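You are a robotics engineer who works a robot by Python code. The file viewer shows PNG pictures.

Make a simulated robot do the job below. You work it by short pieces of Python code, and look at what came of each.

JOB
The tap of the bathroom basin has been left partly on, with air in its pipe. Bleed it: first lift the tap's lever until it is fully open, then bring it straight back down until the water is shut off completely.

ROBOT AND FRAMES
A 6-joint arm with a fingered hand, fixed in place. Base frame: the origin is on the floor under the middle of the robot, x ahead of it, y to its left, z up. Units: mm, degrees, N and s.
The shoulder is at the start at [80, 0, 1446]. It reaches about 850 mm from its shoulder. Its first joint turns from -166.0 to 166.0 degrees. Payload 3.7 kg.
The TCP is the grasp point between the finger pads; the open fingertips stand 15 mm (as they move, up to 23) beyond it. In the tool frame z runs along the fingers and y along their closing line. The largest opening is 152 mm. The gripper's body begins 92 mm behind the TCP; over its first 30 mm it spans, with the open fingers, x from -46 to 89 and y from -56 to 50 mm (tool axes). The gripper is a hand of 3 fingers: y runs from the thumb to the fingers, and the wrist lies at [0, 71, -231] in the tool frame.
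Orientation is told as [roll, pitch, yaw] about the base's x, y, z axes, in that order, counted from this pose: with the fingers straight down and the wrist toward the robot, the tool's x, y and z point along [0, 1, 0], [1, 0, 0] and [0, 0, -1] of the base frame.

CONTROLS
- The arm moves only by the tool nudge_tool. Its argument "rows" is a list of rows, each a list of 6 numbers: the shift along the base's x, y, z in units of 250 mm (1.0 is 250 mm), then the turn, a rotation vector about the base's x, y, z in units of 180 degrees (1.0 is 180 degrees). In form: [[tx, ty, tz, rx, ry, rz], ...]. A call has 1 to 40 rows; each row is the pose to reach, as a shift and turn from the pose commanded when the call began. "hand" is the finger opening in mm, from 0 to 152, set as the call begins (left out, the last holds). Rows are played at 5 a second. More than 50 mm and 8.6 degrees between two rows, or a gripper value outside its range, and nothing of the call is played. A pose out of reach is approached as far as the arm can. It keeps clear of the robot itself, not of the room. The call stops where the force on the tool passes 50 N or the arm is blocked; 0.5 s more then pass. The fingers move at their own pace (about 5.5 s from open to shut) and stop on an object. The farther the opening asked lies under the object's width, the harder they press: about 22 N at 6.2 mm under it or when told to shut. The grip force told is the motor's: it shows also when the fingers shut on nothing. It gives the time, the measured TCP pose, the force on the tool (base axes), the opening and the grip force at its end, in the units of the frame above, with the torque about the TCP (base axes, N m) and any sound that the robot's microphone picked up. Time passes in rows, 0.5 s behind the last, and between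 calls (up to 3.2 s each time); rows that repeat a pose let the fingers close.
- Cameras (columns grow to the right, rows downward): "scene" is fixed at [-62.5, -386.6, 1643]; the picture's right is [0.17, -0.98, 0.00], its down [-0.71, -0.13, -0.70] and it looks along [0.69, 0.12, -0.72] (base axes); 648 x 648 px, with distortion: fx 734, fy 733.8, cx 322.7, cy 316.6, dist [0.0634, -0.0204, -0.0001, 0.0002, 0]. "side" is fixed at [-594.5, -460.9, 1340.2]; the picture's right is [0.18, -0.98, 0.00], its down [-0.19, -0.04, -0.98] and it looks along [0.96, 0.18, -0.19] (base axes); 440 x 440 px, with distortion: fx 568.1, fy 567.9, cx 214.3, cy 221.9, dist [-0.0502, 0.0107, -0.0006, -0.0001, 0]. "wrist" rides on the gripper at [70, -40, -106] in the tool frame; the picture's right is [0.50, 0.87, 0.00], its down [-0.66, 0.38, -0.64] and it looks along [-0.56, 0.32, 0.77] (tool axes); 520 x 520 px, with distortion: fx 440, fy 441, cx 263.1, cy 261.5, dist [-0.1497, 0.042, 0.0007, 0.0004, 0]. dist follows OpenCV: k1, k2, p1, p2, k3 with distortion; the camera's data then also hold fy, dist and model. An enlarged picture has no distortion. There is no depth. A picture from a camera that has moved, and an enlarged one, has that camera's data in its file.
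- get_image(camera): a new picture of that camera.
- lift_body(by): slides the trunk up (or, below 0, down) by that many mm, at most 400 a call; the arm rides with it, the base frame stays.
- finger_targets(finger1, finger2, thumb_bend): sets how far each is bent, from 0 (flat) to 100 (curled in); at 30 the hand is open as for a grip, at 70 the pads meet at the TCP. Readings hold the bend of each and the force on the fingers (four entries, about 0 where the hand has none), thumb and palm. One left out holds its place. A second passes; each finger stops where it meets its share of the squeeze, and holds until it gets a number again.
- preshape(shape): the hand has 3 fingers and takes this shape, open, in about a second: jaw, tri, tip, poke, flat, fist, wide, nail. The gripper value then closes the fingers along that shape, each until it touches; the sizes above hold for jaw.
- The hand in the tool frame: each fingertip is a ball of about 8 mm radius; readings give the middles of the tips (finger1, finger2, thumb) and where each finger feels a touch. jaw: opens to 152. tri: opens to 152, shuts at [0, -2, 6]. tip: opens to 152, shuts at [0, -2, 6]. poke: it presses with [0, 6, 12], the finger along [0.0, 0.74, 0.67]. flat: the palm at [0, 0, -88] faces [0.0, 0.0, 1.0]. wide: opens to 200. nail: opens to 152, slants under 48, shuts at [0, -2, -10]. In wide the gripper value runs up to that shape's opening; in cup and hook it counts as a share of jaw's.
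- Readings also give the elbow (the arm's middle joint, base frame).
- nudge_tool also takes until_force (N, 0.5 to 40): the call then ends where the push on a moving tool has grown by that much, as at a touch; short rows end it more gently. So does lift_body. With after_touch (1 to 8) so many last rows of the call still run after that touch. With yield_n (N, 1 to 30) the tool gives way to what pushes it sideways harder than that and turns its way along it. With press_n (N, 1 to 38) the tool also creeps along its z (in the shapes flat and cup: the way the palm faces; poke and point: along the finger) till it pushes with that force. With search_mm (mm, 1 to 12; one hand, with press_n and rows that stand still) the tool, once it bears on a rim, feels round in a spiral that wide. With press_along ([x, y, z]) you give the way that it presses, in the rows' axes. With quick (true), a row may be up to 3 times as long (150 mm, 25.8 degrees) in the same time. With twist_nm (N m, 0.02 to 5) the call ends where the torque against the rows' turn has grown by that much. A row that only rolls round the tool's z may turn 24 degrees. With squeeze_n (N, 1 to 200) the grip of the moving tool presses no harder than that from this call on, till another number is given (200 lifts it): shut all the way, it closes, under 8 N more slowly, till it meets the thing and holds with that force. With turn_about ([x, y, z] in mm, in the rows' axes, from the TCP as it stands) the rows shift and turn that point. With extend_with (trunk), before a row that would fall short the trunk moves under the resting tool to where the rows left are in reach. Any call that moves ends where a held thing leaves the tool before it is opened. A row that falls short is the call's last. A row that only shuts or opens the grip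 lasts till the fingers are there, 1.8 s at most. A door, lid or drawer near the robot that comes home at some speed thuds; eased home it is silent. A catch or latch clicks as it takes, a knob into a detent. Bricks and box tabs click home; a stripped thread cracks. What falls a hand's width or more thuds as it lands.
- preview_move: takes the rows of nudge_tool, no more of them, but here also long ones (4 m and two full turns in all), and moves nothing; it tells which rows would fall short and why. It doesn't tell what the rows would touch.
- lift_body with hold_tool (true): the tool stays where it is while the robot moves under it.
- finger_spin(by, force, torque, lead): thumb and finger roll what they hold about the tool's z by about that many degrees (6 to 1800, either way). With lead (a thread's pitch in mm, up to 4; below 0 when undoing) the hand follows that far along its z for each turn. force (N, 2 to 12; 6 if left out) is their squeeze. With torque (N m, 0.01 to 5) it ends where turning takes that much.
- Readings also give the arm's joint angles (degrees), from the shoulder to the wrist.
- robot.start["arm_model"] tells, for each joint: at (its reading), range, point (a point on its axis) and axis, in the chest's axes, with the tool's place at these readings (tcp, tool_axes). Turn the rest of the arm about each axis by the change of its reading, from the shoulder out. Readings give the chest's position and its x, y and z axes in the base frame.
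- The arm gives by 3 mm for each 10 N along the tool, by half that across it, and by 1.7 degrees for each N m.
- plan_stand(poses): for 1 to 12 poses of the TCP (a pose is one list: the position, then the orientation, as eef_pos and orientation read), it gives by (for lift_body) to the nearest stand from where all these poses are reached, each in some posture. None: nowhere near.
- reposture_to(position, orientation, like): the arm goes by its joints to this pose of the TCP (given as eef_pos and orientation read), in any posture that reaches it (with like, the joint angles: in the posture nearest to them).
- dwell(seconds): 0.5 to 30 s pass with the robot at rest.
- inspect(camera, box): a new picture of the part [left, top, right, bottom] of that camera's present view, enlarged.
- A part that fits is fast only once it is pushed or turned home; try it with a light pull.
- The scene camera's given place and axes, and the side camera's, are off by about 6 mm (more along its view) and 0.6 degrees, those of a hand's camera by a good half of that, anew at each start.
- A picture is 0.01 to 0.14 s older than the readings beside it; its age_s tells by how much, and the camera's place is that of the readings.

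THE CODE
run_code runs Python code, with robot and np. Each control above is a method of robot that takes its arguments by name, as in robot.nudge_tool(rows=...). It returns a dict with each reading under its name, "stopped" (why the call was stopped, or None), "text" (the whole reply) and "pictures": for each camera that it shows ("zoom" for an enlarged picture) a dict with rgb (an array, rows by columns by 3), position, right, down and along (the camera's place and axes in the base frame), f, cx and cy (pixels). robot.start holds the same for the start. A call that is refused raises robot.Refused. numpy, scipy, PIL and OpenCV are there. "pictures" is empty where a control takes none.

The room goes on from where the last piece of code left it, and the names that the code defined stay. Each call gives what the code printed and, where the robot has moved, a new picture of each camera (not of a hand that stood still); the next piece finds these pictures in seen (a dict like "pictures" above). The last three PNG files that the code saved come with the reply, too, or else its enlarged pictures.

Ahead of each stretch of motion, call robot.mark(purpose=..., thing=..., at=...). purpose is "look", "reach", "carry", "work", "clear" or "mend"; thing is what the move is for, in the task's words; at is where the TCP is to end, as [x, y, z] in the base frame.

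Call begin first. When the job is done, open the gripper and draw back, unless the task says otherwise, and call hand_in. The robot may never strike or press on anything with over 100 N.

Request:
begin()

```text
The code runs in /workdir/runs/start0.
t: 0.0
eef_pos: [534.1, 64.4, 923.5]
orientation: [0.1, 0.0, 0.0]
wrist_force: [0.0, -0.5, 0.5]
moment: [0.0, -0.01, -0.02]
width: 152.2
finger_force: 0.0
shape: jaw
bend: [30.0, 30.0, 30.0]
finger forces: [0.0, 0.0, 0.0, 0.0, 0.0, 0.1]
fingertips: [[73.4, 41.9, 5.3], [-72.9, 41.7, 6.2], [0.1, -83.7, 5.6]]
joint angles: [-6.9, 49.9, 0.0, 25.5, 4.9, -115.2, 7.4]
elbow: [361.0, 33.6, 1252.4]
trunk travel left (down, up): [-806.0, 34.0]
chest position: [-0.9, -0.3, 1445.9]
chest axes: [[1.0, 0.0, 0.0], [0.0, 1.0, 0.0], [0.0, 0.0, 1.0]]
at 0 s; pictures: scene, wrist, side
```

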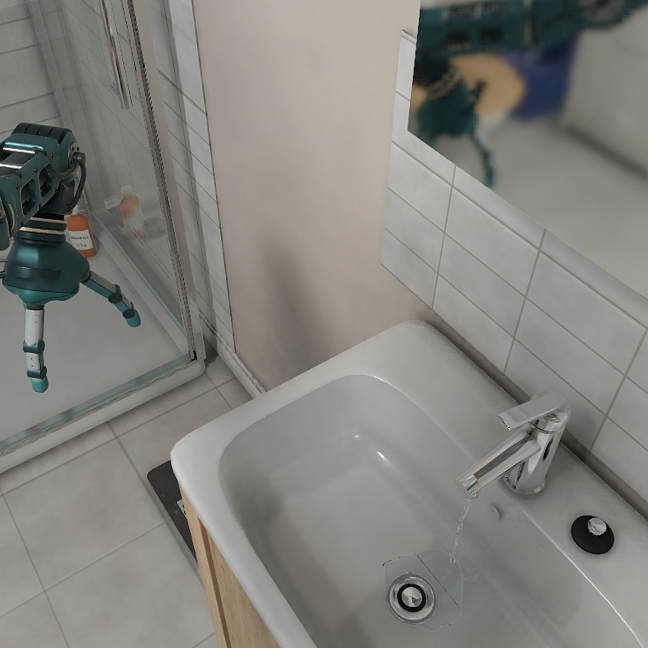

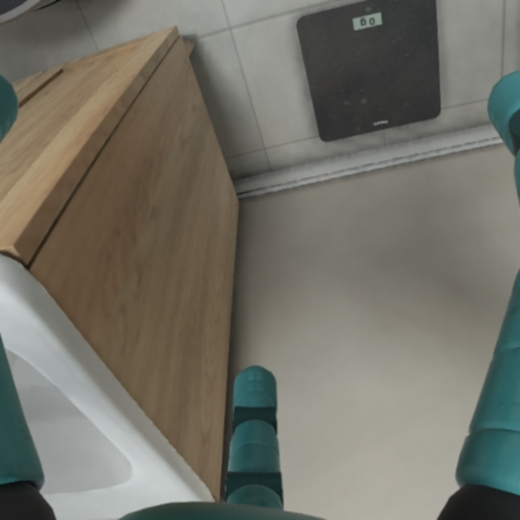

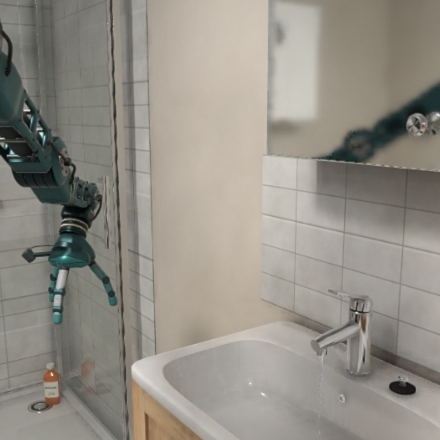

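```python
from PIL import Image
print(robot.start.keys())
print(robot.start['arm_model'])
for k,v in robot.start['pictures'].items():
    print(k,{a:b for a,b in v.items() if a!='rgb'})
a=robot.inspect(camera='scene',box=[440,370,590,520])
b=robot.inspect(camera='side',box=[295,275,400,380])
za=a['pictures']['zoom'];zb=b['pictures']['zoom']
for n,z in (('a',za),('b',zb)):
    print({a:b for a,b in z.items() if a!='rgb'},z['rgb'].shape)
    Image.fromarray(z['rgb']).save(n+'.png')
```

```text
dict_keys(['stopped', 'text', 't', 'eef_pos', 'orientation', 'wrist_force', 'moment', 'width', 'finger_force', 'shape', 'bend', 'finger forces', 'fingertips', 'joint angles', 'elbow', 'trunk travel left (down, up)', 'chest position', 'chest axes', 'pictures', 'arm_model'])
{'at': [-6.9, 49.93, 0.0, 25.52, 4.89, -115.17, 7.38], 'range': [[-164.0, 164.0], [-66.0, 124.0], [0.0, 0.0], [2.0, 147.0], [-164.0, 164.0], [-115.0, 55.0], [-172.0, 172.0]], 'point': [[79.9, 0.0, 98.3], [79.9, 0.0, 0.1], [157.7, 9.4, -65.8], [361.6, 34.0, -192.8], [433.4, 42.7, -247.8], [604.4, 63.4, -292.5], [559.4, 63.4, -346.1]], 'axis': [[0.0, 0.0, -1.0], [0.1201, -0.9928, 0.0], [0.0, 0.0, 0.0], [0.1201, -0.9928, 0.0], [0.9609, 0.1162, -0.2512], [0.0983, -0.9917, -0.0826], [-0.6428, 0.0001, -0.7661]], 'slides': [False, False, False, False, False, False, False], 'tcp': [533.7, 63.4, -523.0], 'tool_axes': [[0.0001, 1.0, 0.0], [1.0, -0.0001, 0.0], [0.0, 0.0, -1.0]]}
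scene {'position': array([ -62.5, -386.6, 1643. ]), 'right': array([ 0.1746, -0.9846,  0.    ]), 'down': array([-0.7061, -0.1252, -0.6969]), 'along': array([ 0.6862,  0.1217, -0.7171]), 'f': 734.0, 'cx': 322.7, 'cy': 316.6, 'fy': 733.8, 'dist': array([ 0.0634, -0.0204, -0.0001,  0.0002,  0.    ]), 'model': 'radial', 'age_s': 0.121}
wrist {'position': array([ 494.1,  132.2, 1028.4]), 'right': array([0.8662, 0.4998, 0.001 ]), 'down': array([ 0.3819, -0.6631,  0.6438]), 'along': array([ 0.3224, -0.5572, -0.7652]), 'f': 440.0, 'cx': 263.1, 'cy': 261.5, 'fy': 441.0, 'dist': array([-0.1497,  0.042 ,  0.0007,  0.0004,  0.    ]), 'model': 'radial', 'age_s': 0.122}
side {'position': array([-594.5, -460.9, 1340.2]), 'right': array([ 0.1798, -0.9837,  0.    ]), 'down': array([-0.1914, -0.035 , -0.9809]), 'along': array([ 0.9649,  0.1764, -0.1946]), 'f': 568.1, 'cx': 214.3, 'cy': 221.9, 'fy': 567.9, 'dist': array([-0.0502,  0.0107, -0.0006, -0.0001,  0.    ]), 'model': 'radial', 'age_s': 0.128}
{'position': array([ -62.5, -386.6, 1643. ]), 'right': array([ 0.1746, -0.9846,  0.    ]), 'down': array([-0.7061, -0.1252, -0.6969]), 'along': array([ 0.6862,  0.1217, -0.7171]), 'f': 3187.6, 'cx': -504.9, 'cy': -230.3, 'age_s': 0.107} (648, 648, 3)
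{'position': array([-594.5, -460.9, 1340.2]), 'right': array([ 0.1798, -0.9837,  0.    ]), 'down': array([-0.1914, -0.035 , -0.9809]), 'along': array([ 0.9649,  0.1764, -0.1946]), 'f': 2342.0, 'cx': -333.2, 'cy': -219.1, 'age_s': 0.121} (440, 440, 3)
at 3 s; pictures: a.png, b.png
```

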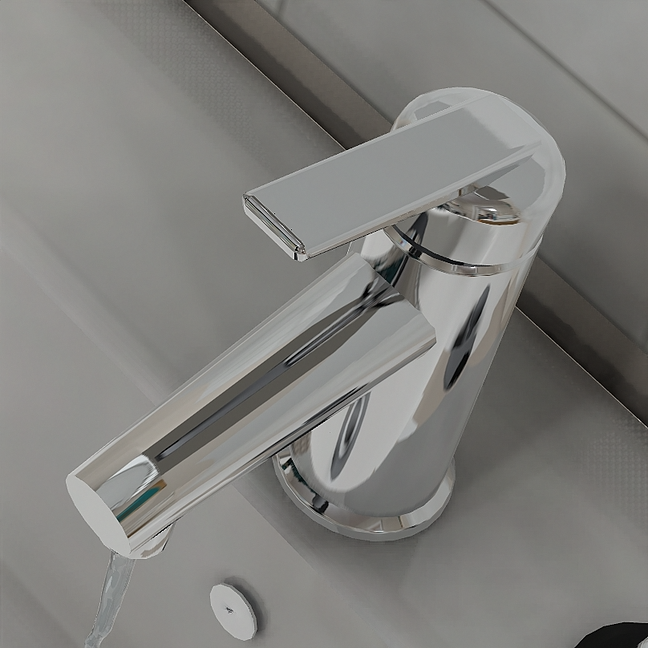

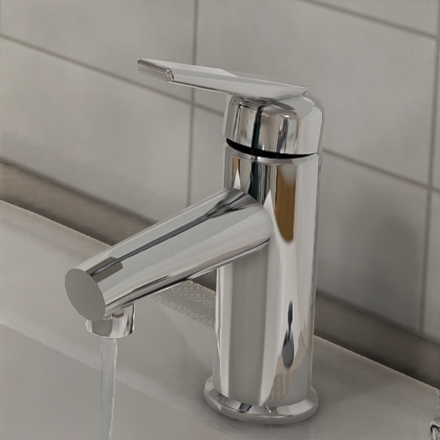

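```python
import cv2
def ray(p,uv):
    u,v=uv
    if 'dist' in p:
        K=np.array([[p['f'],0,p['cx']],[0,p.get('fy',p['f']),p['cy']],[0,0,1.]])
        x,y=cv2.undistortPoints(np.array([[[u,v]]],float),K,np.array(p['dist'],float))[0,0]
    else:
        x=(u-p['cx'])/p['f'];y=(v-p['cy'])/p['f']
    d=np.array(p['along'])+x*np.array(p['right'])+y*np.array(p['down'])
    return np.array(p['position'],float),d/np.linalg.norm(d)
def tri(*rays):
    A=np.zeros((3,3));b=np.zeros(3)
    for o,d in rays:
        M=np.eye(3)-np.outer(d,d);A+=M;b+=M@o
    X=np.linalg.solve(A,b)
    return X,[round(float(np.linalg.norm(np.cross(X-o,d))),1) for o,d in rays]
def proj(p,X):
    d=np.array(X,float)-p['position']
    c=np.array([d@p['right'],d@p['down'],d@p['along']])
    if 'dist' in p:
        K=np.array([[p['f'],0,p['cx']],[0,p.get('fy',p['f']),p['cy']],[0,0,1.]])
        return cv2.projectPoints(c[None],np.zeros(3),np.zeros(3),K,np.array(p['dist'],float))[0][0,0]
    return np.array([p['cx']+p['f']*c[0]/c[2],p['cy']+p['f']*c[1]/c[2]])
np.set_printoptions(precision=1,suppress=True)
for n,ua,ub in [('tipL',(245,196),(138,61)),('tipR',(303,252),(170,72)),('spout',(97,515),(85,294)),('overflow',None,None),('backR',(545,143),(306,90))]:
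    if ua: print(n,tri(ray(za,ua),ray(zb,ub)))
def zoom(cam,box,name,size=900):
    z=robot.inspect(camera=cam,box=box)['pictures']['zoom']
    Image.fromarray(z['rgb']).save(name)
    return z
zc=zoom('scene',[480,360,588,468],'c.png')
zd=zoom('side',[315,270,388,343],'d.png')
Image.fromarray(zd['rgb']).resize((880,880),Image.LANCZOS).save('d.png')
```

```text
tipL (array([ 429.4, -486.4, 1013.4]), [1.4, 1.4])
tipR (array([ 414.6, -500.1, 1013.9]), [1.3, 1.3])
spout (array([ 396. , -466. ,  915.2]), [2.1, 2.1])
backR (array([ 479.7, -565.4,  988. ]), [0.6, 0.6])
at 7 s; pictures: c.png, d.png
```

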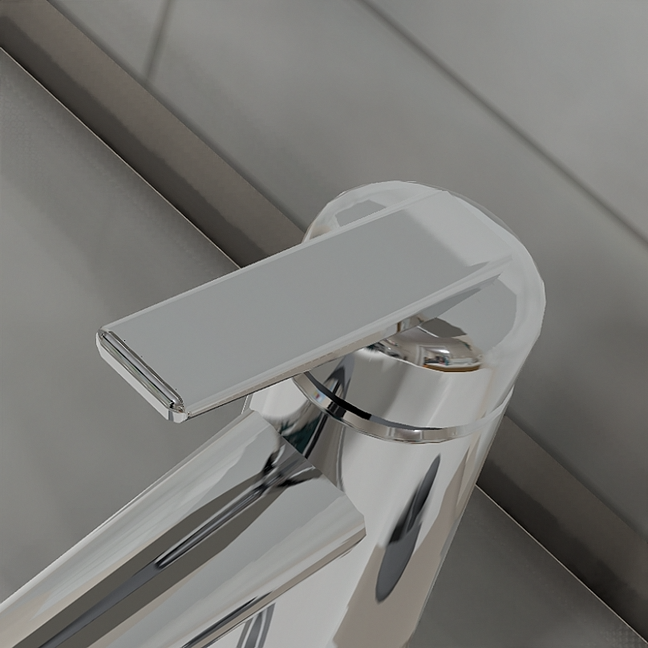

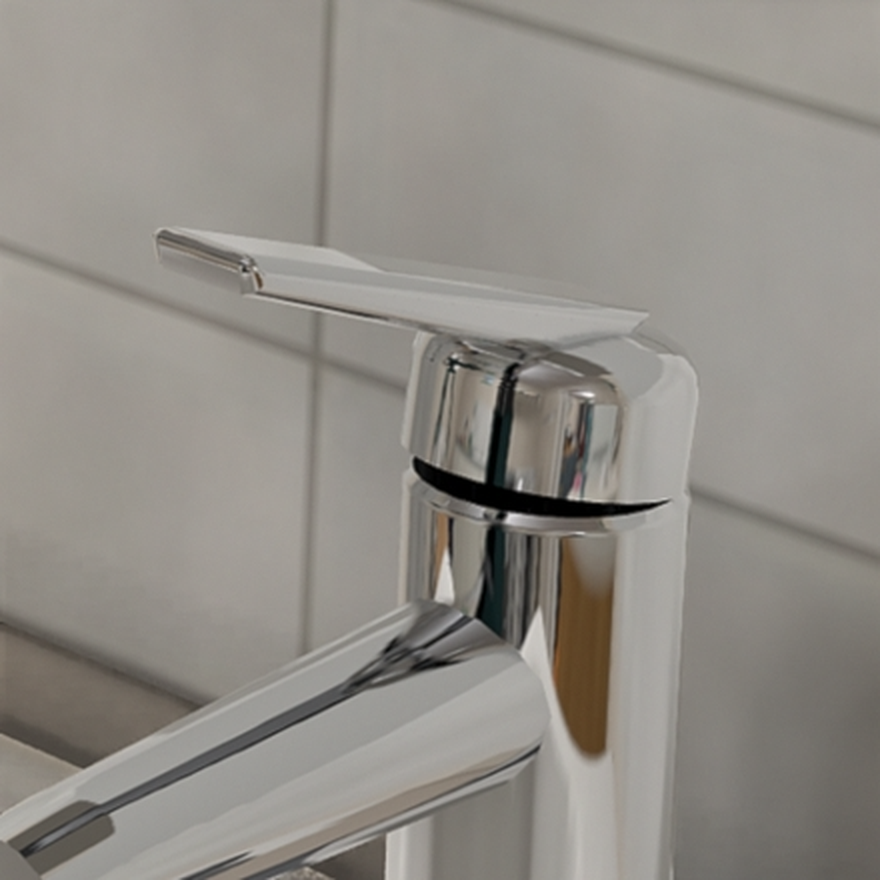

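```python
ze=zoom('scene',[0,210,200,410],'e.png')
zf=zoom('side',[10,205,140,335],'f.png')
from scipy.spatial.transform import Rotation as Rot
R0=np.array([[0,1,0],[1,0,0],[0,0,-1.]]).T
def Rof(o): return Rot.from_euler('xyz',o,degrees=True).as_matrix()@R0
s=robot.start
tips=[np.array(s['eef_pos'])+Rof(s['orientation'])@np.array(t) for t in s['fingertips']]
for z,n,k in ((ze,'e.png',1.5),(zf,'f.png',2)):
    im=cv2.resize(z['rgb'],None,fx=k,fy=k,interpolation=cv2.INTER_CUBIC)
    for t in tips:
        uv=proj(z,t);r=8*z['f']/((t-z['position'])@z['along'])
        print(n,t,uv*k,r*k)
        cv2.circle(im,tuple(int(round(q)) for q in (uv+.5)*k-.5),int(r*k),(255,0,0),1)
    Image.fromarray(im).save(n)
```

```text
e.png [576.  137.8 918.3] [144.1 477.6] 28.011939821927413
e.png [575.8  -8.5 917.2] [632.8 545.5] 28.48916334541356
e.png [450.4  64.5 917.9] [193.  852.4] 30.877155729984835
f.png [576.  137.8 918.3] [285.9 601.4] 23.050221354141765
f.png [575.8  -8.5 917.2] [686.9 629.6] 23.51030075994744
f.png [450.4  64.5 917.9] [321.2 743.2] 25.661705189255162
at 8 s; pictures: e.png, f.png
```

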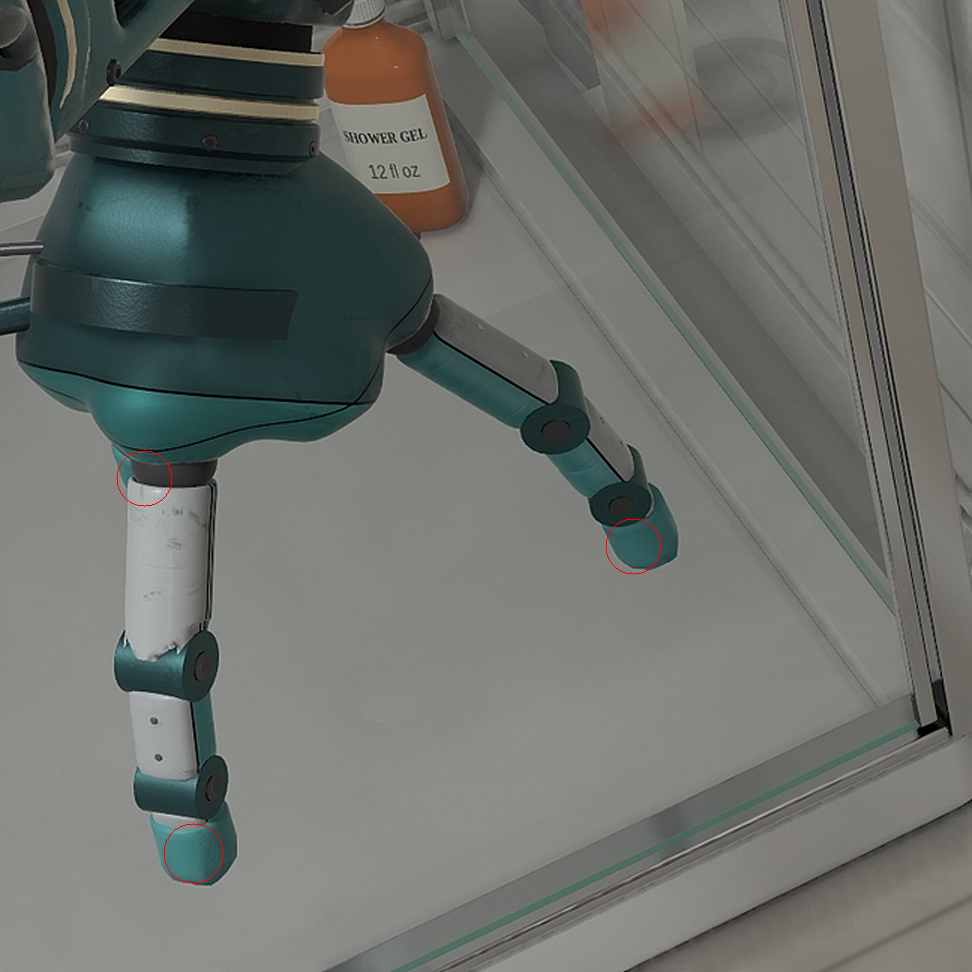

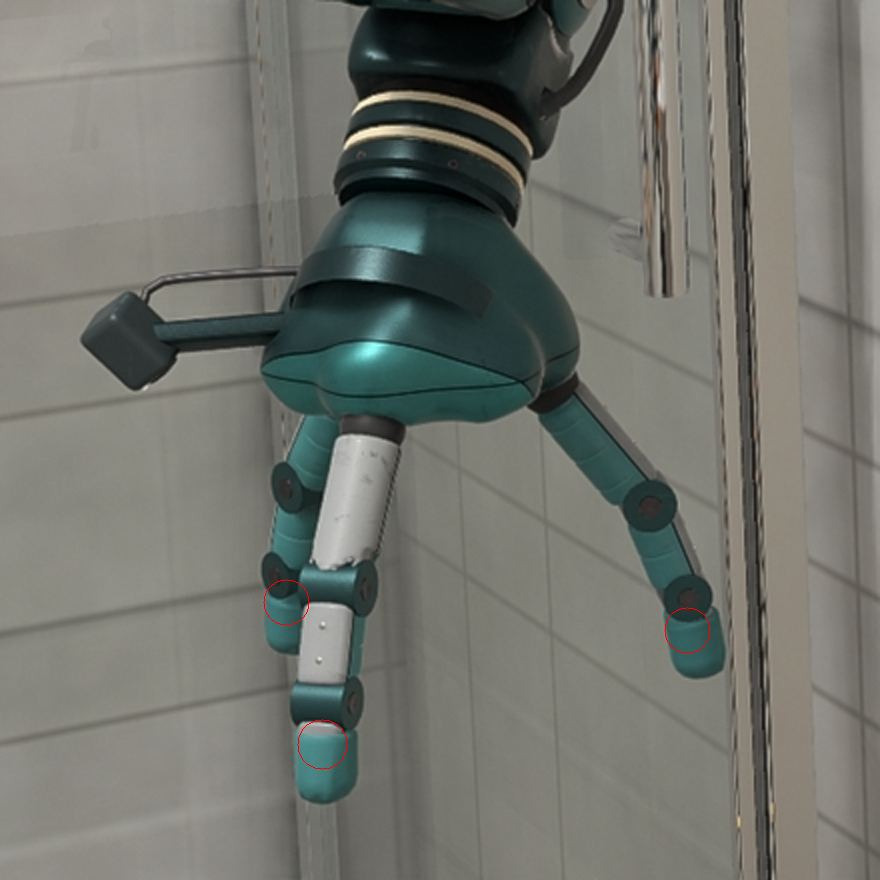

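```python
def corr(p,du,dv):
    # true pixels = predicted + f*(du,dv)
    q=dict(p)
    r=Rot.from_rotvec(dv*np.array(p['right'])-du*np.array(p['down'])).as_matrix()
    for k in('right','down','along'): q[k]=r@np.array(p[k])
    return q
cs=lambda p:corr(p,6/1.5/ze['f']/1.15,-2/1.5/ze['f'])
cd=lambda p:corr(p,5/2/zf['f']/1.06,28/2/zf['f'])
print(proj(cs(ze),tips[2])*1.5,proj(cd(zf),tips[2])*2)
P={}
for n,ua,ub in [('tipL',(101,328),(160/2,228/2)),('tipR',(184,405),(250/2,257/2)),('tipRlow',(180,422),(250/2,294/2)),('backR',(512,256),(650/2,313/2))]:
    P[n],e=tri(ray(cs(zc),ua),ray(cd(zd),ub));print(n,P[n],e)
for n,ua,ub in [('spout',(97,515),(85,294)),('base',(364,465),(261,397)),('bodytop',(462,208),(272,146))]:
    P[n],e=tri(ray(cs(za),ua),ray(cd(zb),ub));print(n,P[n],e)
S=cs(robot.start['pictures']['scene']);D=cd(robot.start['pictures']['side'])
def onz(p,uv,z):
    o,d=ray(p,uv);return o+d*(z-o[2])/d[2]
m,e=tri(ray(S,(408,130)),ray(D,(268,154)));print('mirror corner',m,e)
m2=onz(S,(647,298),m[2]);m3=onz(D,(439,171),m[2]);print(m2,m3,np.degrees(np.arctan2(*(m-m2)[[1,0]])),np.degrees(np.arctan2(*(m-m3)[[1,0]])))
for a_,b_ in (('tipR','backR'),('spout','base'),('spout','bodytop')):
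    d=P[b_]-P[a_];print(a_,b_,np.degrees(np.arctan2(d[1],d[0])),np.degrees(np.arctan2(d[2],np.hypot(*d[:2]))),np.linalg.norm(d))
print('basin corner',tri(ray(S,(172,455)),ray(D,(132,366))))
```

```text
[199.  850.2] [324.9 771.8]
tipL [ 420.3 -484.  1025.4] [1.9, 1.9]
tipR [ 405.7 -497.6 1026.2] [1.5, 1.5]
tipRlow [ 406.6 -497.9 1020.1] [1.4, 1.4]
backR [ 469.4 -561.7 1000.3] [2.3, 2.3]
spout [ 387.9 -463.8  927. ] [2.3, 2.3]
base [ 467.2 -547.   848.4] [2.7, 2.7]
bodytop [ 466.5 -547.2  972.6] [1.7, 1.7]
mirror corner [ 563.9 -358.1 1259.7] [0.5, 0.5]
[ 364.3 -552.8 1259.7] [ 265.1 -633.  1259.7] 44.28040596060421 42.61618396777243
tipR backR -45.16931026928493 -15.992997022987284 94.01192480457411
spout base -46.383986514107505 -34.36838552447232 139.17148274347832
spout bodytop -46.67780052527471 21.75315458495809 123.29747197456167
basin corner (array([ 427.8, -102.3,  839. ]), [0.8, 0.8])
at 8 s; pictures: none, as the robot has not moved
```

```python
yaw=-46.0
u=np.array([np.cos(np.radians(yaw)),np.sin(np.radians(yaw)),0]);left=np.array([-u[1],u[0],0]);up=np.array([0,0,1.])
t,e=tri(ray(S,(381,262)),ray(D,(262,298)));print('tile corner',t,e,t@u,m@u,P['base']@u)
zg=zoom('scene',[340,0,648,308],'g.png');zh=zoom('side',[230,110,440,320],'h.png')
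def pose_rows(p0,R_0,poses):
    return [list((np.array(p)-p0)/250)+list(Rot.from_matrix(R@R_0.T).as_rotvec()/np.pi) for p,R in poses]
p0=np.array(s['eef_pos']);Rs=Rof(s['orientation'])
tip=(P['tipL']+P['tipR'])/2-[0,0,3]
Rg=Rof([0,-74,yaw])
pre=tip-Rg[:,2]*50
print(tip,pre,Rg)
N=22
rv=Rot.from_matrix(Rg@Rs.T).as_rotvec()
c1=p0+[-10,-110,130];c2=pre-Rg[:,2]*110+[30,30,0]
poses=[]
for i in range(1,N+1):
    q=i/N;q=0.5*q+0.5*(3*q*q-2*q**3)
    p=(1-q)**3*p0+3*(1-q)**2*q*c1+3*(1-q)*q*q*c2+q**3*pre
    poses.append((p,Rot.from_rotvec(rv*q).as_matrix()@Rs))
rows=pose_rows(p0,Rs,poses)
print(np.array([p for p,_ in poses]))
print(np.linalg.norm(np.diff(np.array(rows)[:,:3],axis=0),axis=1).max()*250,np.linalg.norm(np.diff(np.array(rows)[:,3:],axis=0),axis=1).max()*180)
print(robot.preview_move(rows=rows)['text'])
```

```text
tile corner [ 809.1 -325.8  871.7] [2.1, 2.1] 796.3743796093789 649.3202892339759 718.0217029011086
[ 413.  -490.8 1022.8] [ 379.6 -456.2 1036.6] [[ 0.7  0.2  0.7]
 [ 0.7 -0.2 -0.7]
 [ 0.   1.  -0.3]]
[[ 533.    55.5  933.3]
 [ 530.7   43.7  944.6]
 [ 527.    28.7  957. ]
 [ 521.4   10.4  969.8]
 [ 513.9  -11.3  982.6]
 [ 504.4  -36.3  995. ]
 [ 493.1  -64.4 1006.6]
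 [ 480.3  -95.2 1017.1]
 [ 466.2 -128.  1026.3]
 [ 451.6 -162.3 1034. ]
 [ 436.8 -197.4 1040.2]
 [ 422.6 -232.4 1044.8]
 [ 409.4 -266.6 1047.9]
 [ 397.9 -299.3 1049.7]
 [ 388.3 -329.8 1050.2]
 [ 381.1 -357.6 1049.6]
 [ 376.2 -382.3 1048.3]
 [ 373.6 -403.6 1046.3]
 [ 373.2 -421.6 1043.9]
 [ 374.4 -436.2 1041.4]
 [ 376.7 -447.7 1038.9]
 [ 379.6 -456.2 1036.6]]
38.528583361293464 4.843986138631436
would fall short: row 1, 2, 3, 4, 5, 6, 7, 8, 9, 10, 11, 12, 13, 14, 15, 16, 17, 18, 19, 20, 21, 22 (row 1: joint 5 at its end (1 is at the shoulder); short by 13.0 mm and 2.0 degrees; another posture of the arm reaches the last pose; with extend_with the robot looks for a place from which the rows are in reach)
fingertips at the last pose, as now bent (base frame): [[444.0, -419.0, 1075.0], [339.0, -520.0, 1075.0], [367.0, -445.0, 954.0]]
at 11 s; pictures: scene, wrist, side, g.png, h.png
```

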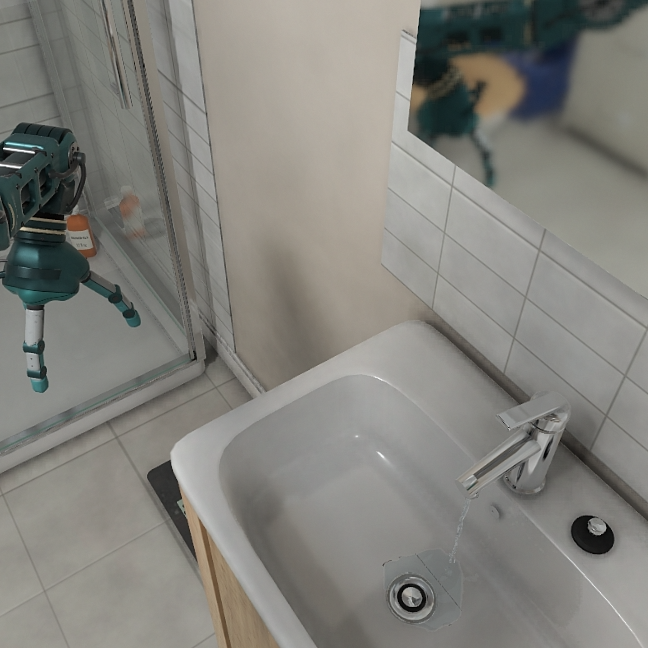

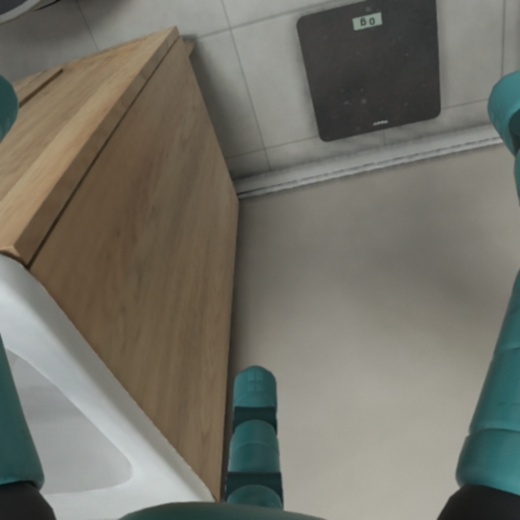

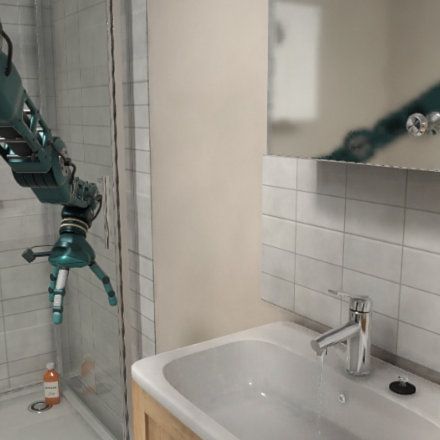

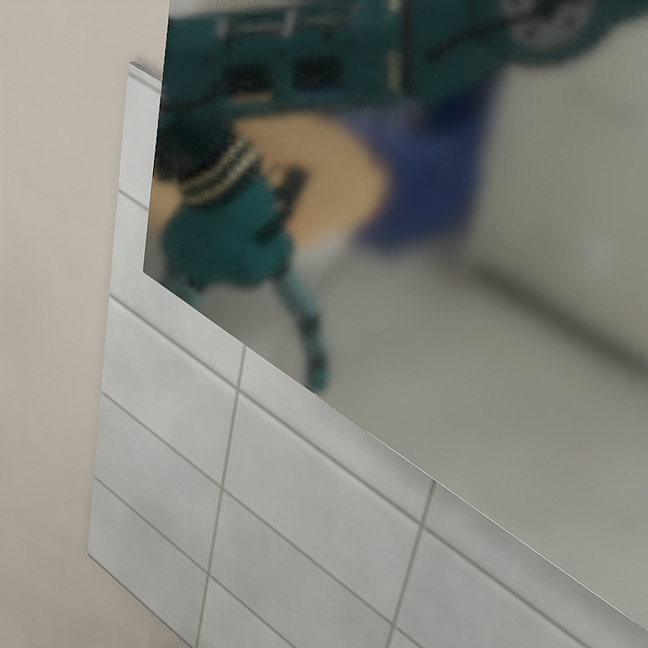

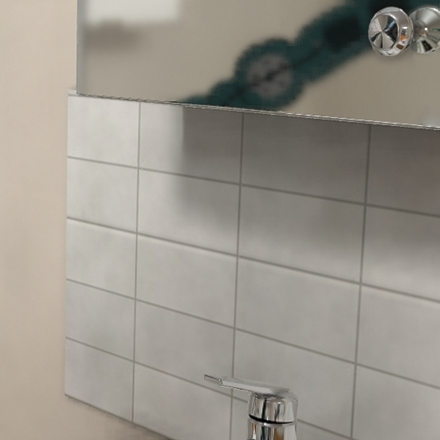

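```python
from scipy.optimize import least_squares
am=robot.start['arm_model']
q0=np.array(am['at']);rng=np.array(am['range']);chest=np.array(s['chest position'])
def fk(q,full=False):
    R=np.eye(3);t=np.zeros(3);pts=[]
    for i in range(7):
        a=np.array(am['axis'][i]);p=np.array(am['point'][i])
        pts.append(R@p+t+chest)
        if np.linalg.norm(a)<.5: continue
        Ri=Rot.from_rotvec(a/np.linalg.norm(a)*np.radians(q[i]-q0[i])).as_matrix()
        t=t+R@(p-Ri@p);R=R@Ri
    out=(R@np.array(am['tcp'])+t+chest,R@np.array(am['tool_axes']).T)
    return out+(np.array(pts),) if full else out
idx=[0,1,3,4,5,6]
def ik(p,R,qi):
    def f(x):
        q=np.zeros(7);q[idx]=x;a,b=fk(q)
        return np.r_[a-p,300*Rot.from_matrix(b@R.T).as_rotvec()]
    r=least_squares(f,np.clip(np.array(qi,float)[idx],rng[idx,0]+.01,rng[idx,1]-.01),bounds=(rng[idx,0],rng[idx,1]))
    q=np.zeros(7);q[idx]=r.x;return q,np.linalg.norm(r.fun)
rs=np.random.RandomState(0);sol=[]
for k in range(40):
    q,e=ik(pre,Rg,rs.uniform(rng[:,0],rng[:,1]))
    if e<.5 and not any(np.abs(q-x).max()<2 for x in sol): sol.append(q);print(q,fk(q,True)[2][[3,5]])
q=q0
for p,R in poses:
    q,e=ik(p,R,q);print(q,round(e,1))
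```

```text
[ 62.7   9.5   0.   99.7   9.5 -76.5 -16.2] [[ 120.5  -81.  1115.1]
 [ 239.2 -310.9 1168.1]]
[  -6.3   50.7    0.    25.3    4.4 -115.     8.1] 10.2
[  -5.5   51.2    0.    25.7    3.7 -115.     8.7] 23.6
[  -4.3   51.5    0.    26.4    2.7 -115.     9.4] 39.4
[  -2.7   51.4    0.    27.8    1.4 -115.     9.9] 57.1
[  -0.8   50.2    0.    31.    -0.1 -115.    10.1] 76.3
[   1.6   36.2    0.    55.5   -2.4 -115.     9.5] 95.4
[   5.1   16.6    0.    89.    -5.  -115.     6.3] 98.3
[   9.3   10.6    0.   100.2   -7.  -115.     3.1] 93.7
[  14.2    6.8    0.   107.9   -8.5 -115.    -0.3] 84.7
[  19.8    4.6    0.   113.5   -9.2 -115.    -3.9] 72.6
[  25.7    3.6    0.   117.4   -9.3 -115.    -7.4] 58.2
[  31.9    3.7    0.   119.8   -8.5 -115.   -10.8] 42.5
[  38.1    4.7    0.   121.    -7.  -115.   -13.6] 26.1
[  43.9    6.3    0.   121.2   -4.9 -115.   -15.8] 9.2
[  49.1    7.2    0.   120.1   -2.4 -112.3  -17.2] 0.0
[  53.5    7.1    0.   117.6    0.3 -106.4  -18. ] 0.0
[  56.9    7.3    0.   114.7    2.7 -100.5  -18.4] 0.0
[ 59.4   7.7   0.  111.4   4.7 -94.9 -18.4] 0.0
[ 61.1   8.1   0.  108.2   6.4 -89.5 -18. ] 0.0
[ 62.1   8.6   0.  105.    7.8 -84.6 -17.5] 0.0
[ 62.5   9.1   0.  102.2   8.8 -80.2 -16.9] 0.0
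[ 62.7   9.5   0.   99.7   9.5 -76.5 -16.2] 0.0
at 11 s; pictures: none, as the robot has not moved
```

```python
q1,_=ik(pre,Rg,sol[0])
qa,_=ik(pre-Rg[:,2]*45+left*25,Rg,q1)
print(q1,qa)
qs=q0.copy();qs[5]=-114.9
qb=qs+(qa-qs)*0.42
N=22;poses=[]
off=p0-fk(q0)[0]
for i in range(1,N+1):
    w=i/N;w=0.4*w+0.6*(3*w*w-2*w**3)
    q=(1-w)**3*qs+3*(1-w)**2*w*qb+3*(1-w)*w*w*qa+w**3*q1
    p,R,pts=fk(q,True);poses.append((p+off*(1-w),R))
    print(p,'u,left rel tip',round((p-tip)@u),round((p-tip)@left),'wrist u,z',round(pts[5]@u),round(pts[5][2]),q)
rows=pose_rows(p0,Rs,poses)
print(np.linalg.norm(np.diff(np.array(rows)[:,:3],axis=0),axis=1).max()*250,np.linalg.norm(np.diff(np.array(rows)[:,3:],axis=0),axis=1).max()*180)
print(robot.preview_move(rows=rows)['text'])
h,e=tri(ray(S,(127,108)),ray(D,(108,248)));print('shower handle',h,e,(h-tip)@left,(p0-tip)@left)
# the lever's arc
piv=np.array([466.7,-547,975.])
for ang in(-8,0,10,20,28):
    Ra=Rot.from_rotvec(left*np.radians(ang)).as_matrix()
    p=piv+Ra@(tip+Rg[:,2]*10-piv);q,e=ik(p,Ra@Rg,q1);w=fk(q,True)[2][5]
    print(ang,p,q,round(e,1),w@u,w[2])
```

```text
[ 62.7   9.5   0.   99.7   9.5 -76.5 -16.2] [ 60.5   2.1   0.  111.8   8.2 -80.9 -13.4]
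[541.1  50.2 918.4] u,left rel tip -300 468 wrist u,z 386 1151 [  -5.    48.6    0.    27.9    5.  -114.     6.8]
[549.9  32.2 913.5] u,left rel tip -281 462 wrist u,z 400 1149 [  -2.5   46.8    0.    31.1    5.1 -112.7    6. ]
[559.3   9.  908.5] u,left rel tip -258 452 wrist u,z 417 1147 [   0.5   44.7    0.    35.     5.2 -111.2    5.1]
[568.2 -19.4 904.3] u,left rel tip -231 439 wrist u,z 434 1144 [   4.1   42.1    0.    39.6    5.4 -109.3    4. ]
[575.4 -52.8 901.5] u,left rel tip -202 421 wrist u,z 450 1142 [   8.2   39.2    0.    44.8    5.6 -107.3    2.7]
[579.4 -90.5 901.1] u,left rel tip -172 398 wrist u,z 464 1140 [  12.7   36.1    0.    50.5    5.9 -105.     1.3]
[ 579.  -131.5  903.4] u,left rel tip -143 369 wrist u,z 473 1140 [  17.5   32.8    0.    56.5    6.1 -102.5   -0.2]
[ 573.4 -174.4  909.1] u,left rel tip -116 335 wrist u,z 478 1140 [ 22.6  29.3   0.   62.7   6.4 -99.9  -1.8]
[ 562.2 -217.2  918. ] u,left rel tip -93 297 wrist u,z 477 1142 [ 27.7  25.9   0.   69.    6.6 -97.3  -3.4]
[ 545.8 -258.2  929.9] u,left rel tip -75 257 wrist u,z 471 1144 [ 32.8  22.6   0.   75.    6.9 -94.6  -5. ]
[ 525.2 -295.8  944.1] u,left rel tip -62 216 wrist u,z 461 1147 [ 37.7  19.4   0.   80.8   7.2 -92.   -6.6]
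[ 501.9 -329.   959.7] u,left rel tip -55 176 wrist u,z 448 1151 [ 42.4  16.5   0.   86.    7.5 -89.5  -8.2]
[ 477.7 -357.1  975.7] u,left rel tip -51 139 wrist u,z 434 1156 [ 46.6  14.    0.   90.6   7.8 -87.1  -9.6]
[ 454.2 -380.2  991. ] u,left rel tip -51 106 wrist u,z 420 1160 [ 50.5  12.    0.   94.4   8.  -85.  -11. ]
[ 433.  -398.8 1004.6] u,left rel tip -52 78 wrist u,z 408 1163 [ 53.7  10.4   0.   97.4   8.3 -83.1 -12.1]
[ 415.  -413.6 1016.1] u,left rel tip -54 55 wrist u,z 398 1166 [ 56.5   9.2   0.   99.6   8.6 -81.4 -13.2]
[ 400.9 -425.5 1024.9] u,left rel tip -55 37 wrist u,z 391 1168 [ 58.6   8.6   0.  100.9   8.8 -80.  -14. ]
[ 390.7 -434.9 1031. ] u,left rel tip -56 23 wrist u,z 387 1169 [ 60.2   8.3   0.  101.5   9.  -78.8 -14.8]
[ 384.1 -442.5 1034.8] u,left rel tip -55 13 wrist u,z 385 1169 [ 61.4   8.3   0.  101.5   9.2 -78.  -15.3]
[ 380.7 -448.4 1036.5] u,left rel tip -53 6 wrist u,z 386 1169 [ 62.1   8.6   0.  101.1   9.3 -77.3 -15.7]
[ 379.5 -453.  1036.9] u,left rel tip -50 2 wrist u,z 388 1169 [ 62.5   9.    0.  100.4   9.4 -76.8 -16. ]
[ 379.6 -456.2 1036.6] u,left rel tip -48 0 wrist u,z 390 1168 [ 62.7   9.5   0.   99.7   9.5 -76.5 -16.2]
45.83476290255888 6.797670712016093
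every row is in reach
fingertips at the last pose, as now bent (base frame): [[444.0, -419.0, 1075.0], [339.0, -520.0, 1075.0], [367.0, -445.0, 954.0]]
shower handle [1120.4  206.4  908. ] [2.3, 2.3] 993.2108674364921 472.791087906798
-8 [ 415.8 -493.7 1010.1] [ 61.2  14.6   0.   80.3  12.4 -54.6 -18.7] 0.0 425.5387775431068 1112.2349622528407
0 [ 419.7 -497.7 1020.1] [ 60.4  18.5   0.   83.1   8.6 -68.6 -15.1] 0.0 447.4813542552463 1151.5571041290245
10 [ 425.8 -504.1 1031.2] [ 59.2  25.4   0.   81.6   5.4 -83.6 -12.7] 0.0 482.2450707732347 1195.7936164227563
20 [ 433.2 -511.8 1040.6] [ 58.1  34.1   0.   74.5   2.9 -94.9 -11.5] 0.0 524.1622081824565 1233.3214064700342
28 [ 439.9 -518.7 1046.8] [  57.2   42.3    0.    64.1    1.2 -100.6  -10.9] 0.0 561.9968604252593 1257.7393452417955
at 15 s; pictures: scene, wrist, side
```

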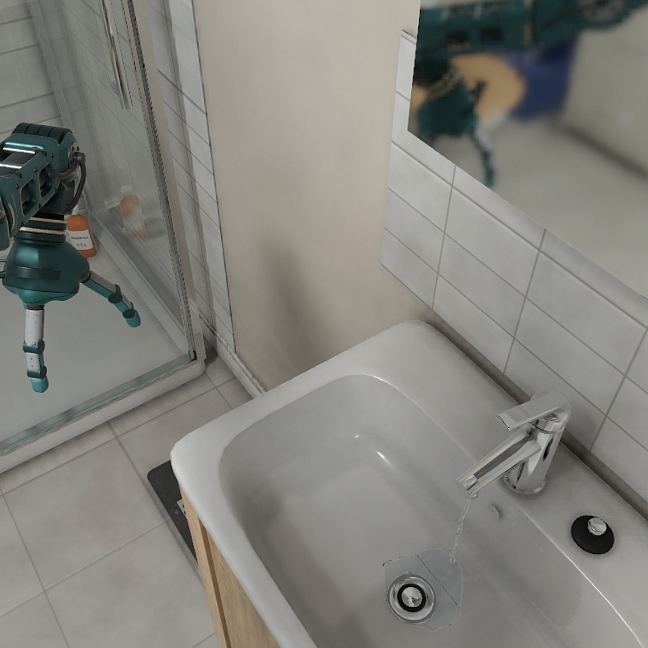

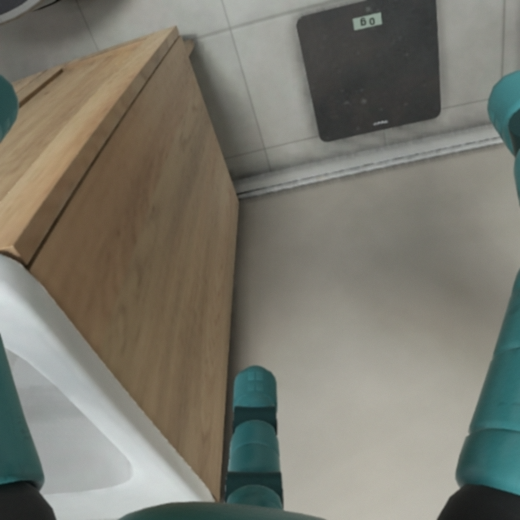

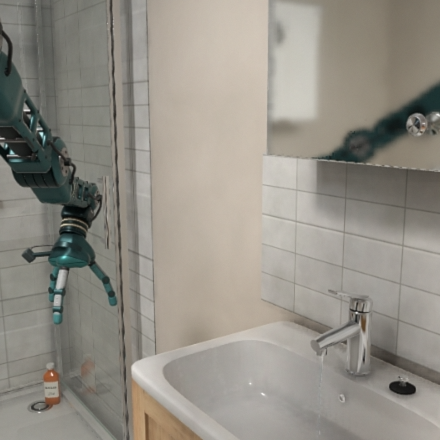

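```python
poses2=[];q=q0
for i,(p,R) in enumerate(poses):
    w=(i+1)/N;w=0.4*w+0.6*(3*w*w-2*w**3)
    qq=(1-w)**3*qs+3*(1-w)**2*w*(qb+np.array([3,-2,0,3,0,7,0]))+3*(1-w)*w*w*(qa+np.array([0,-2,0,3,0,-2,0]))+w**3*q1
    p,R,pts=fk(qq,True);p=p+off*(1-w);poses2.append((p,R))
    th=p+R@np.array([0,-84,6])
    print(p,round((p-tip)@u),round((p-tip)@left),'open thumb z',round(th[2]-9),'wrist',round(pts[5]@u),round(pts[5][2]))
rows=pose_rows(p0,Rs,poses2)
print(np.linalg.norm(np.diff(np.array(rows)[:,:3],axis=0),axis=1).max()*250,np.linalg.norm(np.diff(np.array(rows)[:,3:],axis=0),axis=1).max()*180)
print(robot.preview_move(rows=rows)['text'])
```

```text
[544.2  50.1 918.1] -298 470 open thumb z 899 wrist 387 1151
[554.9  30.2 912.4] -276 464 open thumb z 889 wrist 403 1148
[566.1   4.7 907. ] -250 454 open thumb z 878 wrist 420 1145
[576.2 -26.3 902.8] -221 440 open thumb z 867 wrist 438 1143
[583.6 -62.3 900.6] -190 420 open thumb z 858 wrist 453 1140
[ 586.8 -102.2  901.2] -159 395 open thumb z 852 wrist 466 1139
[ 584.7 -144.8  904.9] -130 364 open thumb z 849 wrist 474 1138
[ 576.5 -188.2  912. ] -104 328 open thumb z 850 wrist 476 1139
[ 562.5 -230.4  922.3] -84 288 open thumb z 854 wrist 473 1140
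[ 543.3 -269.7  935.2] -69 247 open thumb z 861 wrist 466 1143
[ 520.5 -304.8  950. ] -59 207 open thumb z 872 wrist 454 1147
[ 495.7 -335.   965.6] -55 168 open thumb z 884 wrist 440 1152
[ 470.8 -360.2  981.1] -54 132 open thumb z 896 wrist 426 1156
[ 447.5 -380.7  995.6] -55 101 open thumb z 909 wrist 412 1160
[ 427.  -397.4 1008.2] -57 75 open thumb z 920 wrist 400 1164
[ 410.  -411.  1018.5] -59 53 open thumb z 929 wrist 391 1167
[ 397.1 -422.3 1026.4] -60 36 open thumb z 936 wrist 385 1168
[ 388.  -431.8 1031.8] -60 23 open thumb z 941 wrist 382 1169
[ 382.4 -439.9 1035. ] -58 13 open thumb z 944 wrist 382 1170
[ 379.7 -446.7 1036.5] -55 7 open thumb z 945 wrist 384 1169
[ 379.1 -452.1 1036.9] -51 2 open thumb z 946 wrist 387 1169
[ 379.6 -456.2 1036.6] -48 0 open thumb z 945 wrist 390 1168
45.65647280945133 6.743062813748412
every row is in reach
fingertips at the last pose, as now bent (base frame): [[444.0, -419.0, 1075.0], [339.0, -520.0, 1075.0], [367.0, -445.0, 954.0]]
at 18 s; pictures: scene, wrist, side
```

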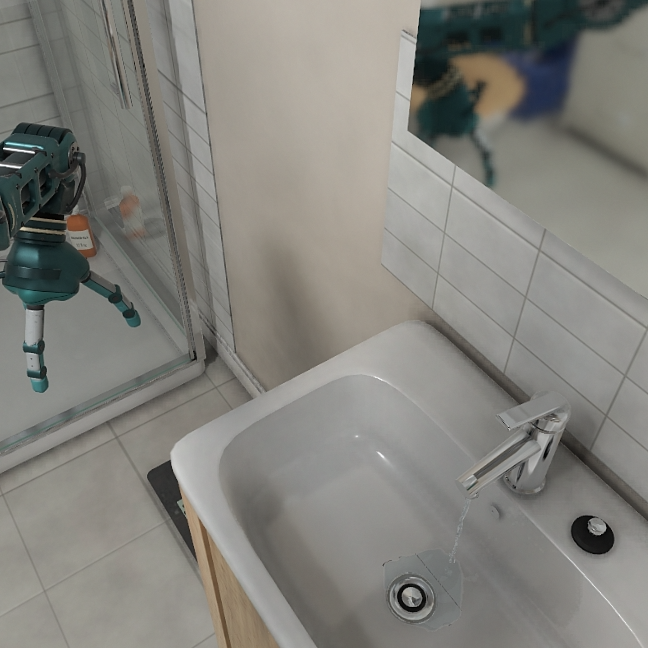

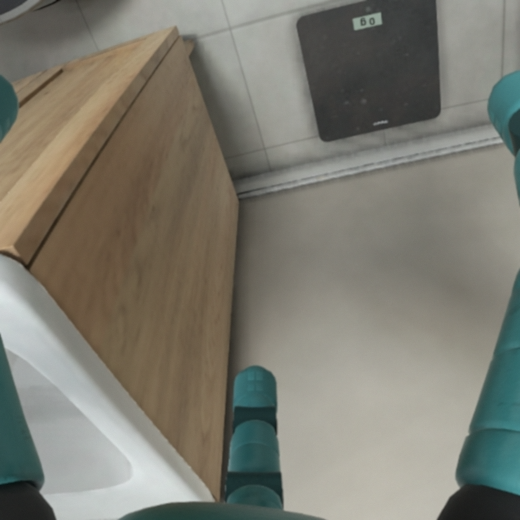

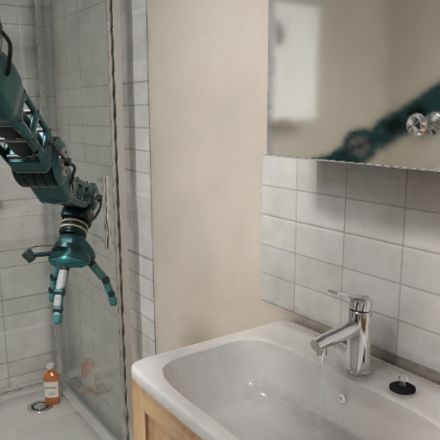

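```python
poses3=[];q=q0
for i,(p,R) in enumerate(poses2):
    w=(i+1)/N;w=0.4*w+0.6*(3*w*w-2*w**3)
    p=p.copy();p[2]=p0[2]+(pre[2]-p0[2])*(0.35*np.sin(w*np.pi/2)+0.65*(3*w*w-2*w**3))
    poses3.append((p,R));q,e=ik(p-off*(1-w),R,q);pts=fk(q,True)[2]
    th=p+R@np.array([0,-84,6])
    print(p,round((p-tip)@u),round((p-tip)@left),'thumb z',round(th[2]-9),'wrist',round(pts[5]@u),round(pts[5][2]),q,round(e,1))
rows=pose_rows(p0,Rs,poses3)
print(np.linalg.norm(np.diff(np.array(rows)[:,:3],axis=0),axis=1).max()*250,np.linalg.norm(np.diff(np.array(rows)[:,3:],axis=0),axis=1).max()*180)
```

```text
[544.2  50.1 925. ] -298 470 thumb z 906 wrist 388 1157 [  -4.8   48.5    0.    29.4    5.  -115.     6.9] 2.0
[554.9  30.2 927.2] -276 464 thumb z 903 wrist 405 1161 [  -2.1   46.4    0.    34.6    5.2 -115.     6.4] 3.7
[566.1   4.7 930.3] -250 454 thumb z 901 wrist 423 1166 [   1.2   43.7    0.    41.3    5.5 -115.     5.6] 4.4
[576.2 -26.3 934.4] -221 440 thumb z 899 wrist 439 1172 [   5.    40.4    0.    49.3    5.7 -115.     4.8] 3.3
[583.6 -62.3 939.6] -190 420 thumb z 897 wrist 453 1179 [   9.3   36.9    0.    57.5    6.  -114.8    3.8] 0.0
[ 586.8 -102.2  945.8] -159 395 thumb z 897 wrist 466 1183 [  13.9   34.1    0.    63.6    6.2 -112.9    2.5] 0.0
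[ 584.7 -144.8  953.1] -130 364 thumb z 897 wrist 474 1186 [  18.8   31.2    0.    69.5    6.4 -110.6    1. ] 0.0
[ 576.5 -188.2  961.2] -104 328 thumb z 899 wrist 476 1188 [  23.9   28.1    0.    75.3    6.6 -107.8   -0.5] 0.0
[ 562.5 -230.4  970. ] -84 288 thumb z 901 wrist 473 1188 [  29.    25.     0.    80.7    6.8 -104.7   -2.2] 0.0
[ 543.3 -269.7  979.1] -69 247 thumb z 905 wrist 466 1187 [  34.    21.8    0.    85.6    7.1 -101.4   -3.9] 0.0
[ 520.5 -304.8  988.2] -59 207 thumb z 910 wrist 454 1185 [ 38.8  18.8   0.   90.1   7.3 -98.   -5.6] 0.0
[ 495.7 -335.   997.2] -55 168 thumb z 915 wrist 440 1183 [ 43.3  15.9   0.   93.9   7.5 -94.5  -7.3] 0.0
[ 470.8 -360.2 1005.6] -54 132 thumb z 921 wrist 426 1181 [ 47.5  13.4   0.   97.1   7.8 -91.2  -8.9] 0.0
[ 447.5 -380.7 1013.2] -55 101 thumb z 926 wrist 412 1178 [ 51.1  11.2   0.   99.5   8.  -88.  -10.4] 0.0
[ 427.  -397.4 1019.8] -57 75 thumb z 931 wrist 400 1175 [ 54.2   9.6   0.  101.2   8.3 -85.2 -11.8] 0.0
[ 410.  -411.  1025.3] -59 53 thumb z 936 wrist 391 1173 [ 56.8   8.4   0.  102.3   8.5 -82.8 -13. ] 0.0
[ 397.1 -422.3 1029.6] -60 36 thumb z 939 wrist 385 1172 [ 58.8   7.8   0.  102.7   8.8 -80.8 -13.9] 0.0
[ 388.  -431.8 1032.7] -60 23 thumb z 942 wrist 382 1170 [ 60.4   7.7   0.  102.6   9.  -79.3 -14.7] 0.0
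[ 382.4 -439.9 1034.7] -58 13 thumb z 944 wrist 382 1169 [ 61.4   7.9   0.  102.2   9.2 -78.2 -15.3] 0.0
[ 379.7 -446.7 1035.9] -55 7 thumb z 945 wrist 384 1169 [ 62.1   8.3   0.  101.4   9.3 -77.4 -15.7] 0.0
[ 379.1 -452.1 1036.5] -51 2 thumb z 945 wrist 387 1168 [ 62.5   8.9   0.  100.6   9.4 -76.9 -16. ] 0.0
[ 379.6 -456.2 1036.6] -48 0 thumb z 945 wrist 390 1168 [ 62.7   9.5   0.   99.7   9.5 -76.5 -16.2] 0.0
45.33597880362148 6.743062813748412
at 18 s; pictures: none, as the robot has not moved
```

```python
for i,z in enumerate([921.5,921,922.5,927,934,942.5,951.5]): poses3[i][0][2]=z
q=q0
for i,(p,R) in enumerate(poses3[:8]):
    q,e=ik(p-off,R,q);print(q,round(e,1))
rows=pose_rows(p0,Rs,poses3)
pv=robot.preview_move(rows=rows)['text'];print(pv)
if 'every row is in reach' in pv:
    robot.mark(purpose='reach',thing="tap's lever",at=[float(x) for x in tip+Rg[:,2]*8])
    r=robot.nudge_tool(rows=[[float(x) for x in row] for row in rows],hand=32)
    print(r['text'])
    cmd_p,cmd_R=pre.copy(),Rg.copy()
```

```text
[  -4.8   47.8    0.    30.2    5.  -115.     6.9] 0.2
[  -2.1   45.3    0.    36.     5.2 -115.     6.3] 0.1
[   1.2   42.6    0.    42.4    5.4 -114.8    5.6] 0.0
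[   5.    39.8    0.    49.2    5.7 -114.3    4.7] 0.0
[   9.3   37.     0.    56.2    5.9 -113.5    3.6] 0.0
[  14.    34.1    0.    62.9    6.2 -112.2    2.3] 0.0
[  18.9   31.1    0.    69.3    6.4 -110.2    0.9] 0.0
[  24.    28.1    0.    75.3    6.6 -107.8   -0.6] 0.0
every row is in reach
fingertips at the last pose, as now bent (base frame): [[444.0, -419.0, 1075.0], [339.0, -520.0, 1075.0], [367.0, -445.0, 954.0]]
t: 26.2
eef_pos: [378.5, -457.8, 1035.2]
orientation: [-0.3, -73.7, -45.9]
wrist_force: [0.3, 0.3, 0.7]
moment: [0.0, 0.04, 0.01]
width: 32.3
finger_force: 0.0
shape: jaw
bend: [62.0, 62.0, 61.0]
finger forces: [0.0, 0.0, 0.1, 0.0, 0.0, 0.0]
fingertips: [[20.9, 12.2, 6.1], [-20.6, 11.7, 6.1], [-0.1, -25.1, 6.1]]
joint angles: [63.0, 9.7, 0.0, 99.1, 9.5, -76.3, -16.4]
elbow: [122.2, -81.5, 1116.2]
joints allow a turn about the tool's z of: [190.0, -150.0]
trunk travel left (down, up): [-806.0, 34.0]
chest position: [-1.1, -0.4, 1445.9]
chest axes: [[1.0, 0.0, 0.0], [0.0, 1.0, 0.0001], [0.0, -0.0001, 1.0]]
at 26 s; pictures: scene, wrist, side
```

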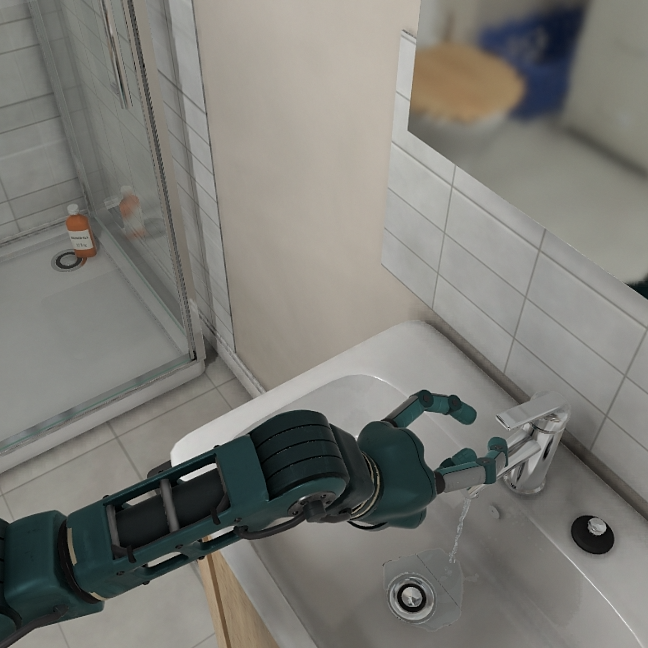

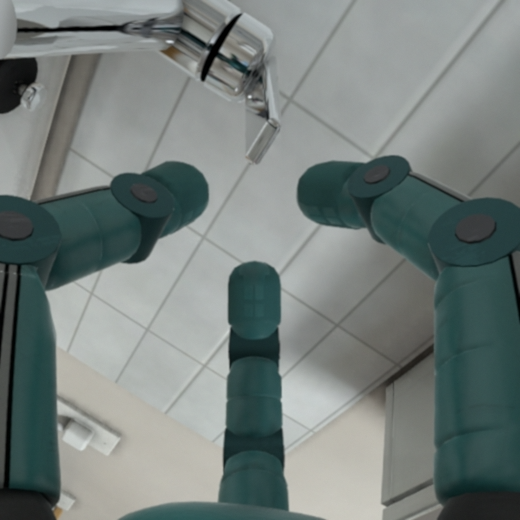

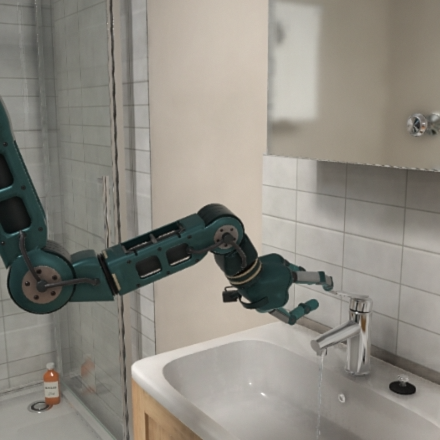

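```python
def tipsof(r): return [np.array(r['eef_pos'])+Rof(r['orientation'])@np.array(t) for t in r['fingertips']]
def over(z,name,k,balls=(),pts=()):
    im=cv2.resize(z['rgb'],None,fx=k,fy=k,interpolation=cv2.INTER_CUBIC)
    for t in balls:
        uv=proj(z,t);rr=8*z['f']/((t-z['position'])@z['along'])
        cv2.circle(im,tuple(int(round(q)) for q in (uv+.5)*k-.5),int(rr*k),(255,0,0),1);print(name,'ball',uv*k,round(rr*k,1))
    for t in pts:
        uv=proj(z,t);cv2.drawMarker(im,tuple(int(round(q)) for q in (uv+.5)*k-.5),(0,0,255),cv2.MARKER_CROSS,10,1);print(name,'pt',uv*k)
    Image.fromarray(im).save(name)
z1=cs(zoom('scene',[425,360,585,520],'a.png'));z2=cd(zoom('side',[275,250,385,360],'b.png'));z3=zoom('wrist',[130,0,390,260],'c.png')
T=tipsof(r);L=[P['tipL'],P['tipR'],P['tipRlow'],P['bodytop']]
over(z1,'a.png',1.5,T,L);over(z2,'b.png',2,T,L);over(z3,'c.png',2,T,L)
```

```text
a.png ball [256.9 329. ] 48.6
a.png ball [429.8 506.3] 50.2
a.png ball [263.9 571.2] 47.9
a.png pt [447.5 332.3]
a.png pt [529.1 410.2]
a.png pt [524.5 427.5]
a.png pt [749.8 352.8]
b.png ball [267.  246.5] 35.3
b.png ball [396.6 294.2] 36.5
b.png ball [291.9 431.3] 35.9
b.png pt [415.8 311.6]
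b.png pt [477.4 330.8]
b.png pt [477.8 355.3]
b.png pt [673.2 479.5]
c.png ball [813.3 794.9] 102.7
c.png ball [ 539.8 1130.1] 87.1
c.png ball [262.8 790. ] 103.0
c.png pt [636.5 599.5]
c.png pt [541.2 757.3]
c.png pt [497.4 718.8]
c.png pt [388.2 279.2]
at 30 s; pictures: a.png, b.png, c.png
```

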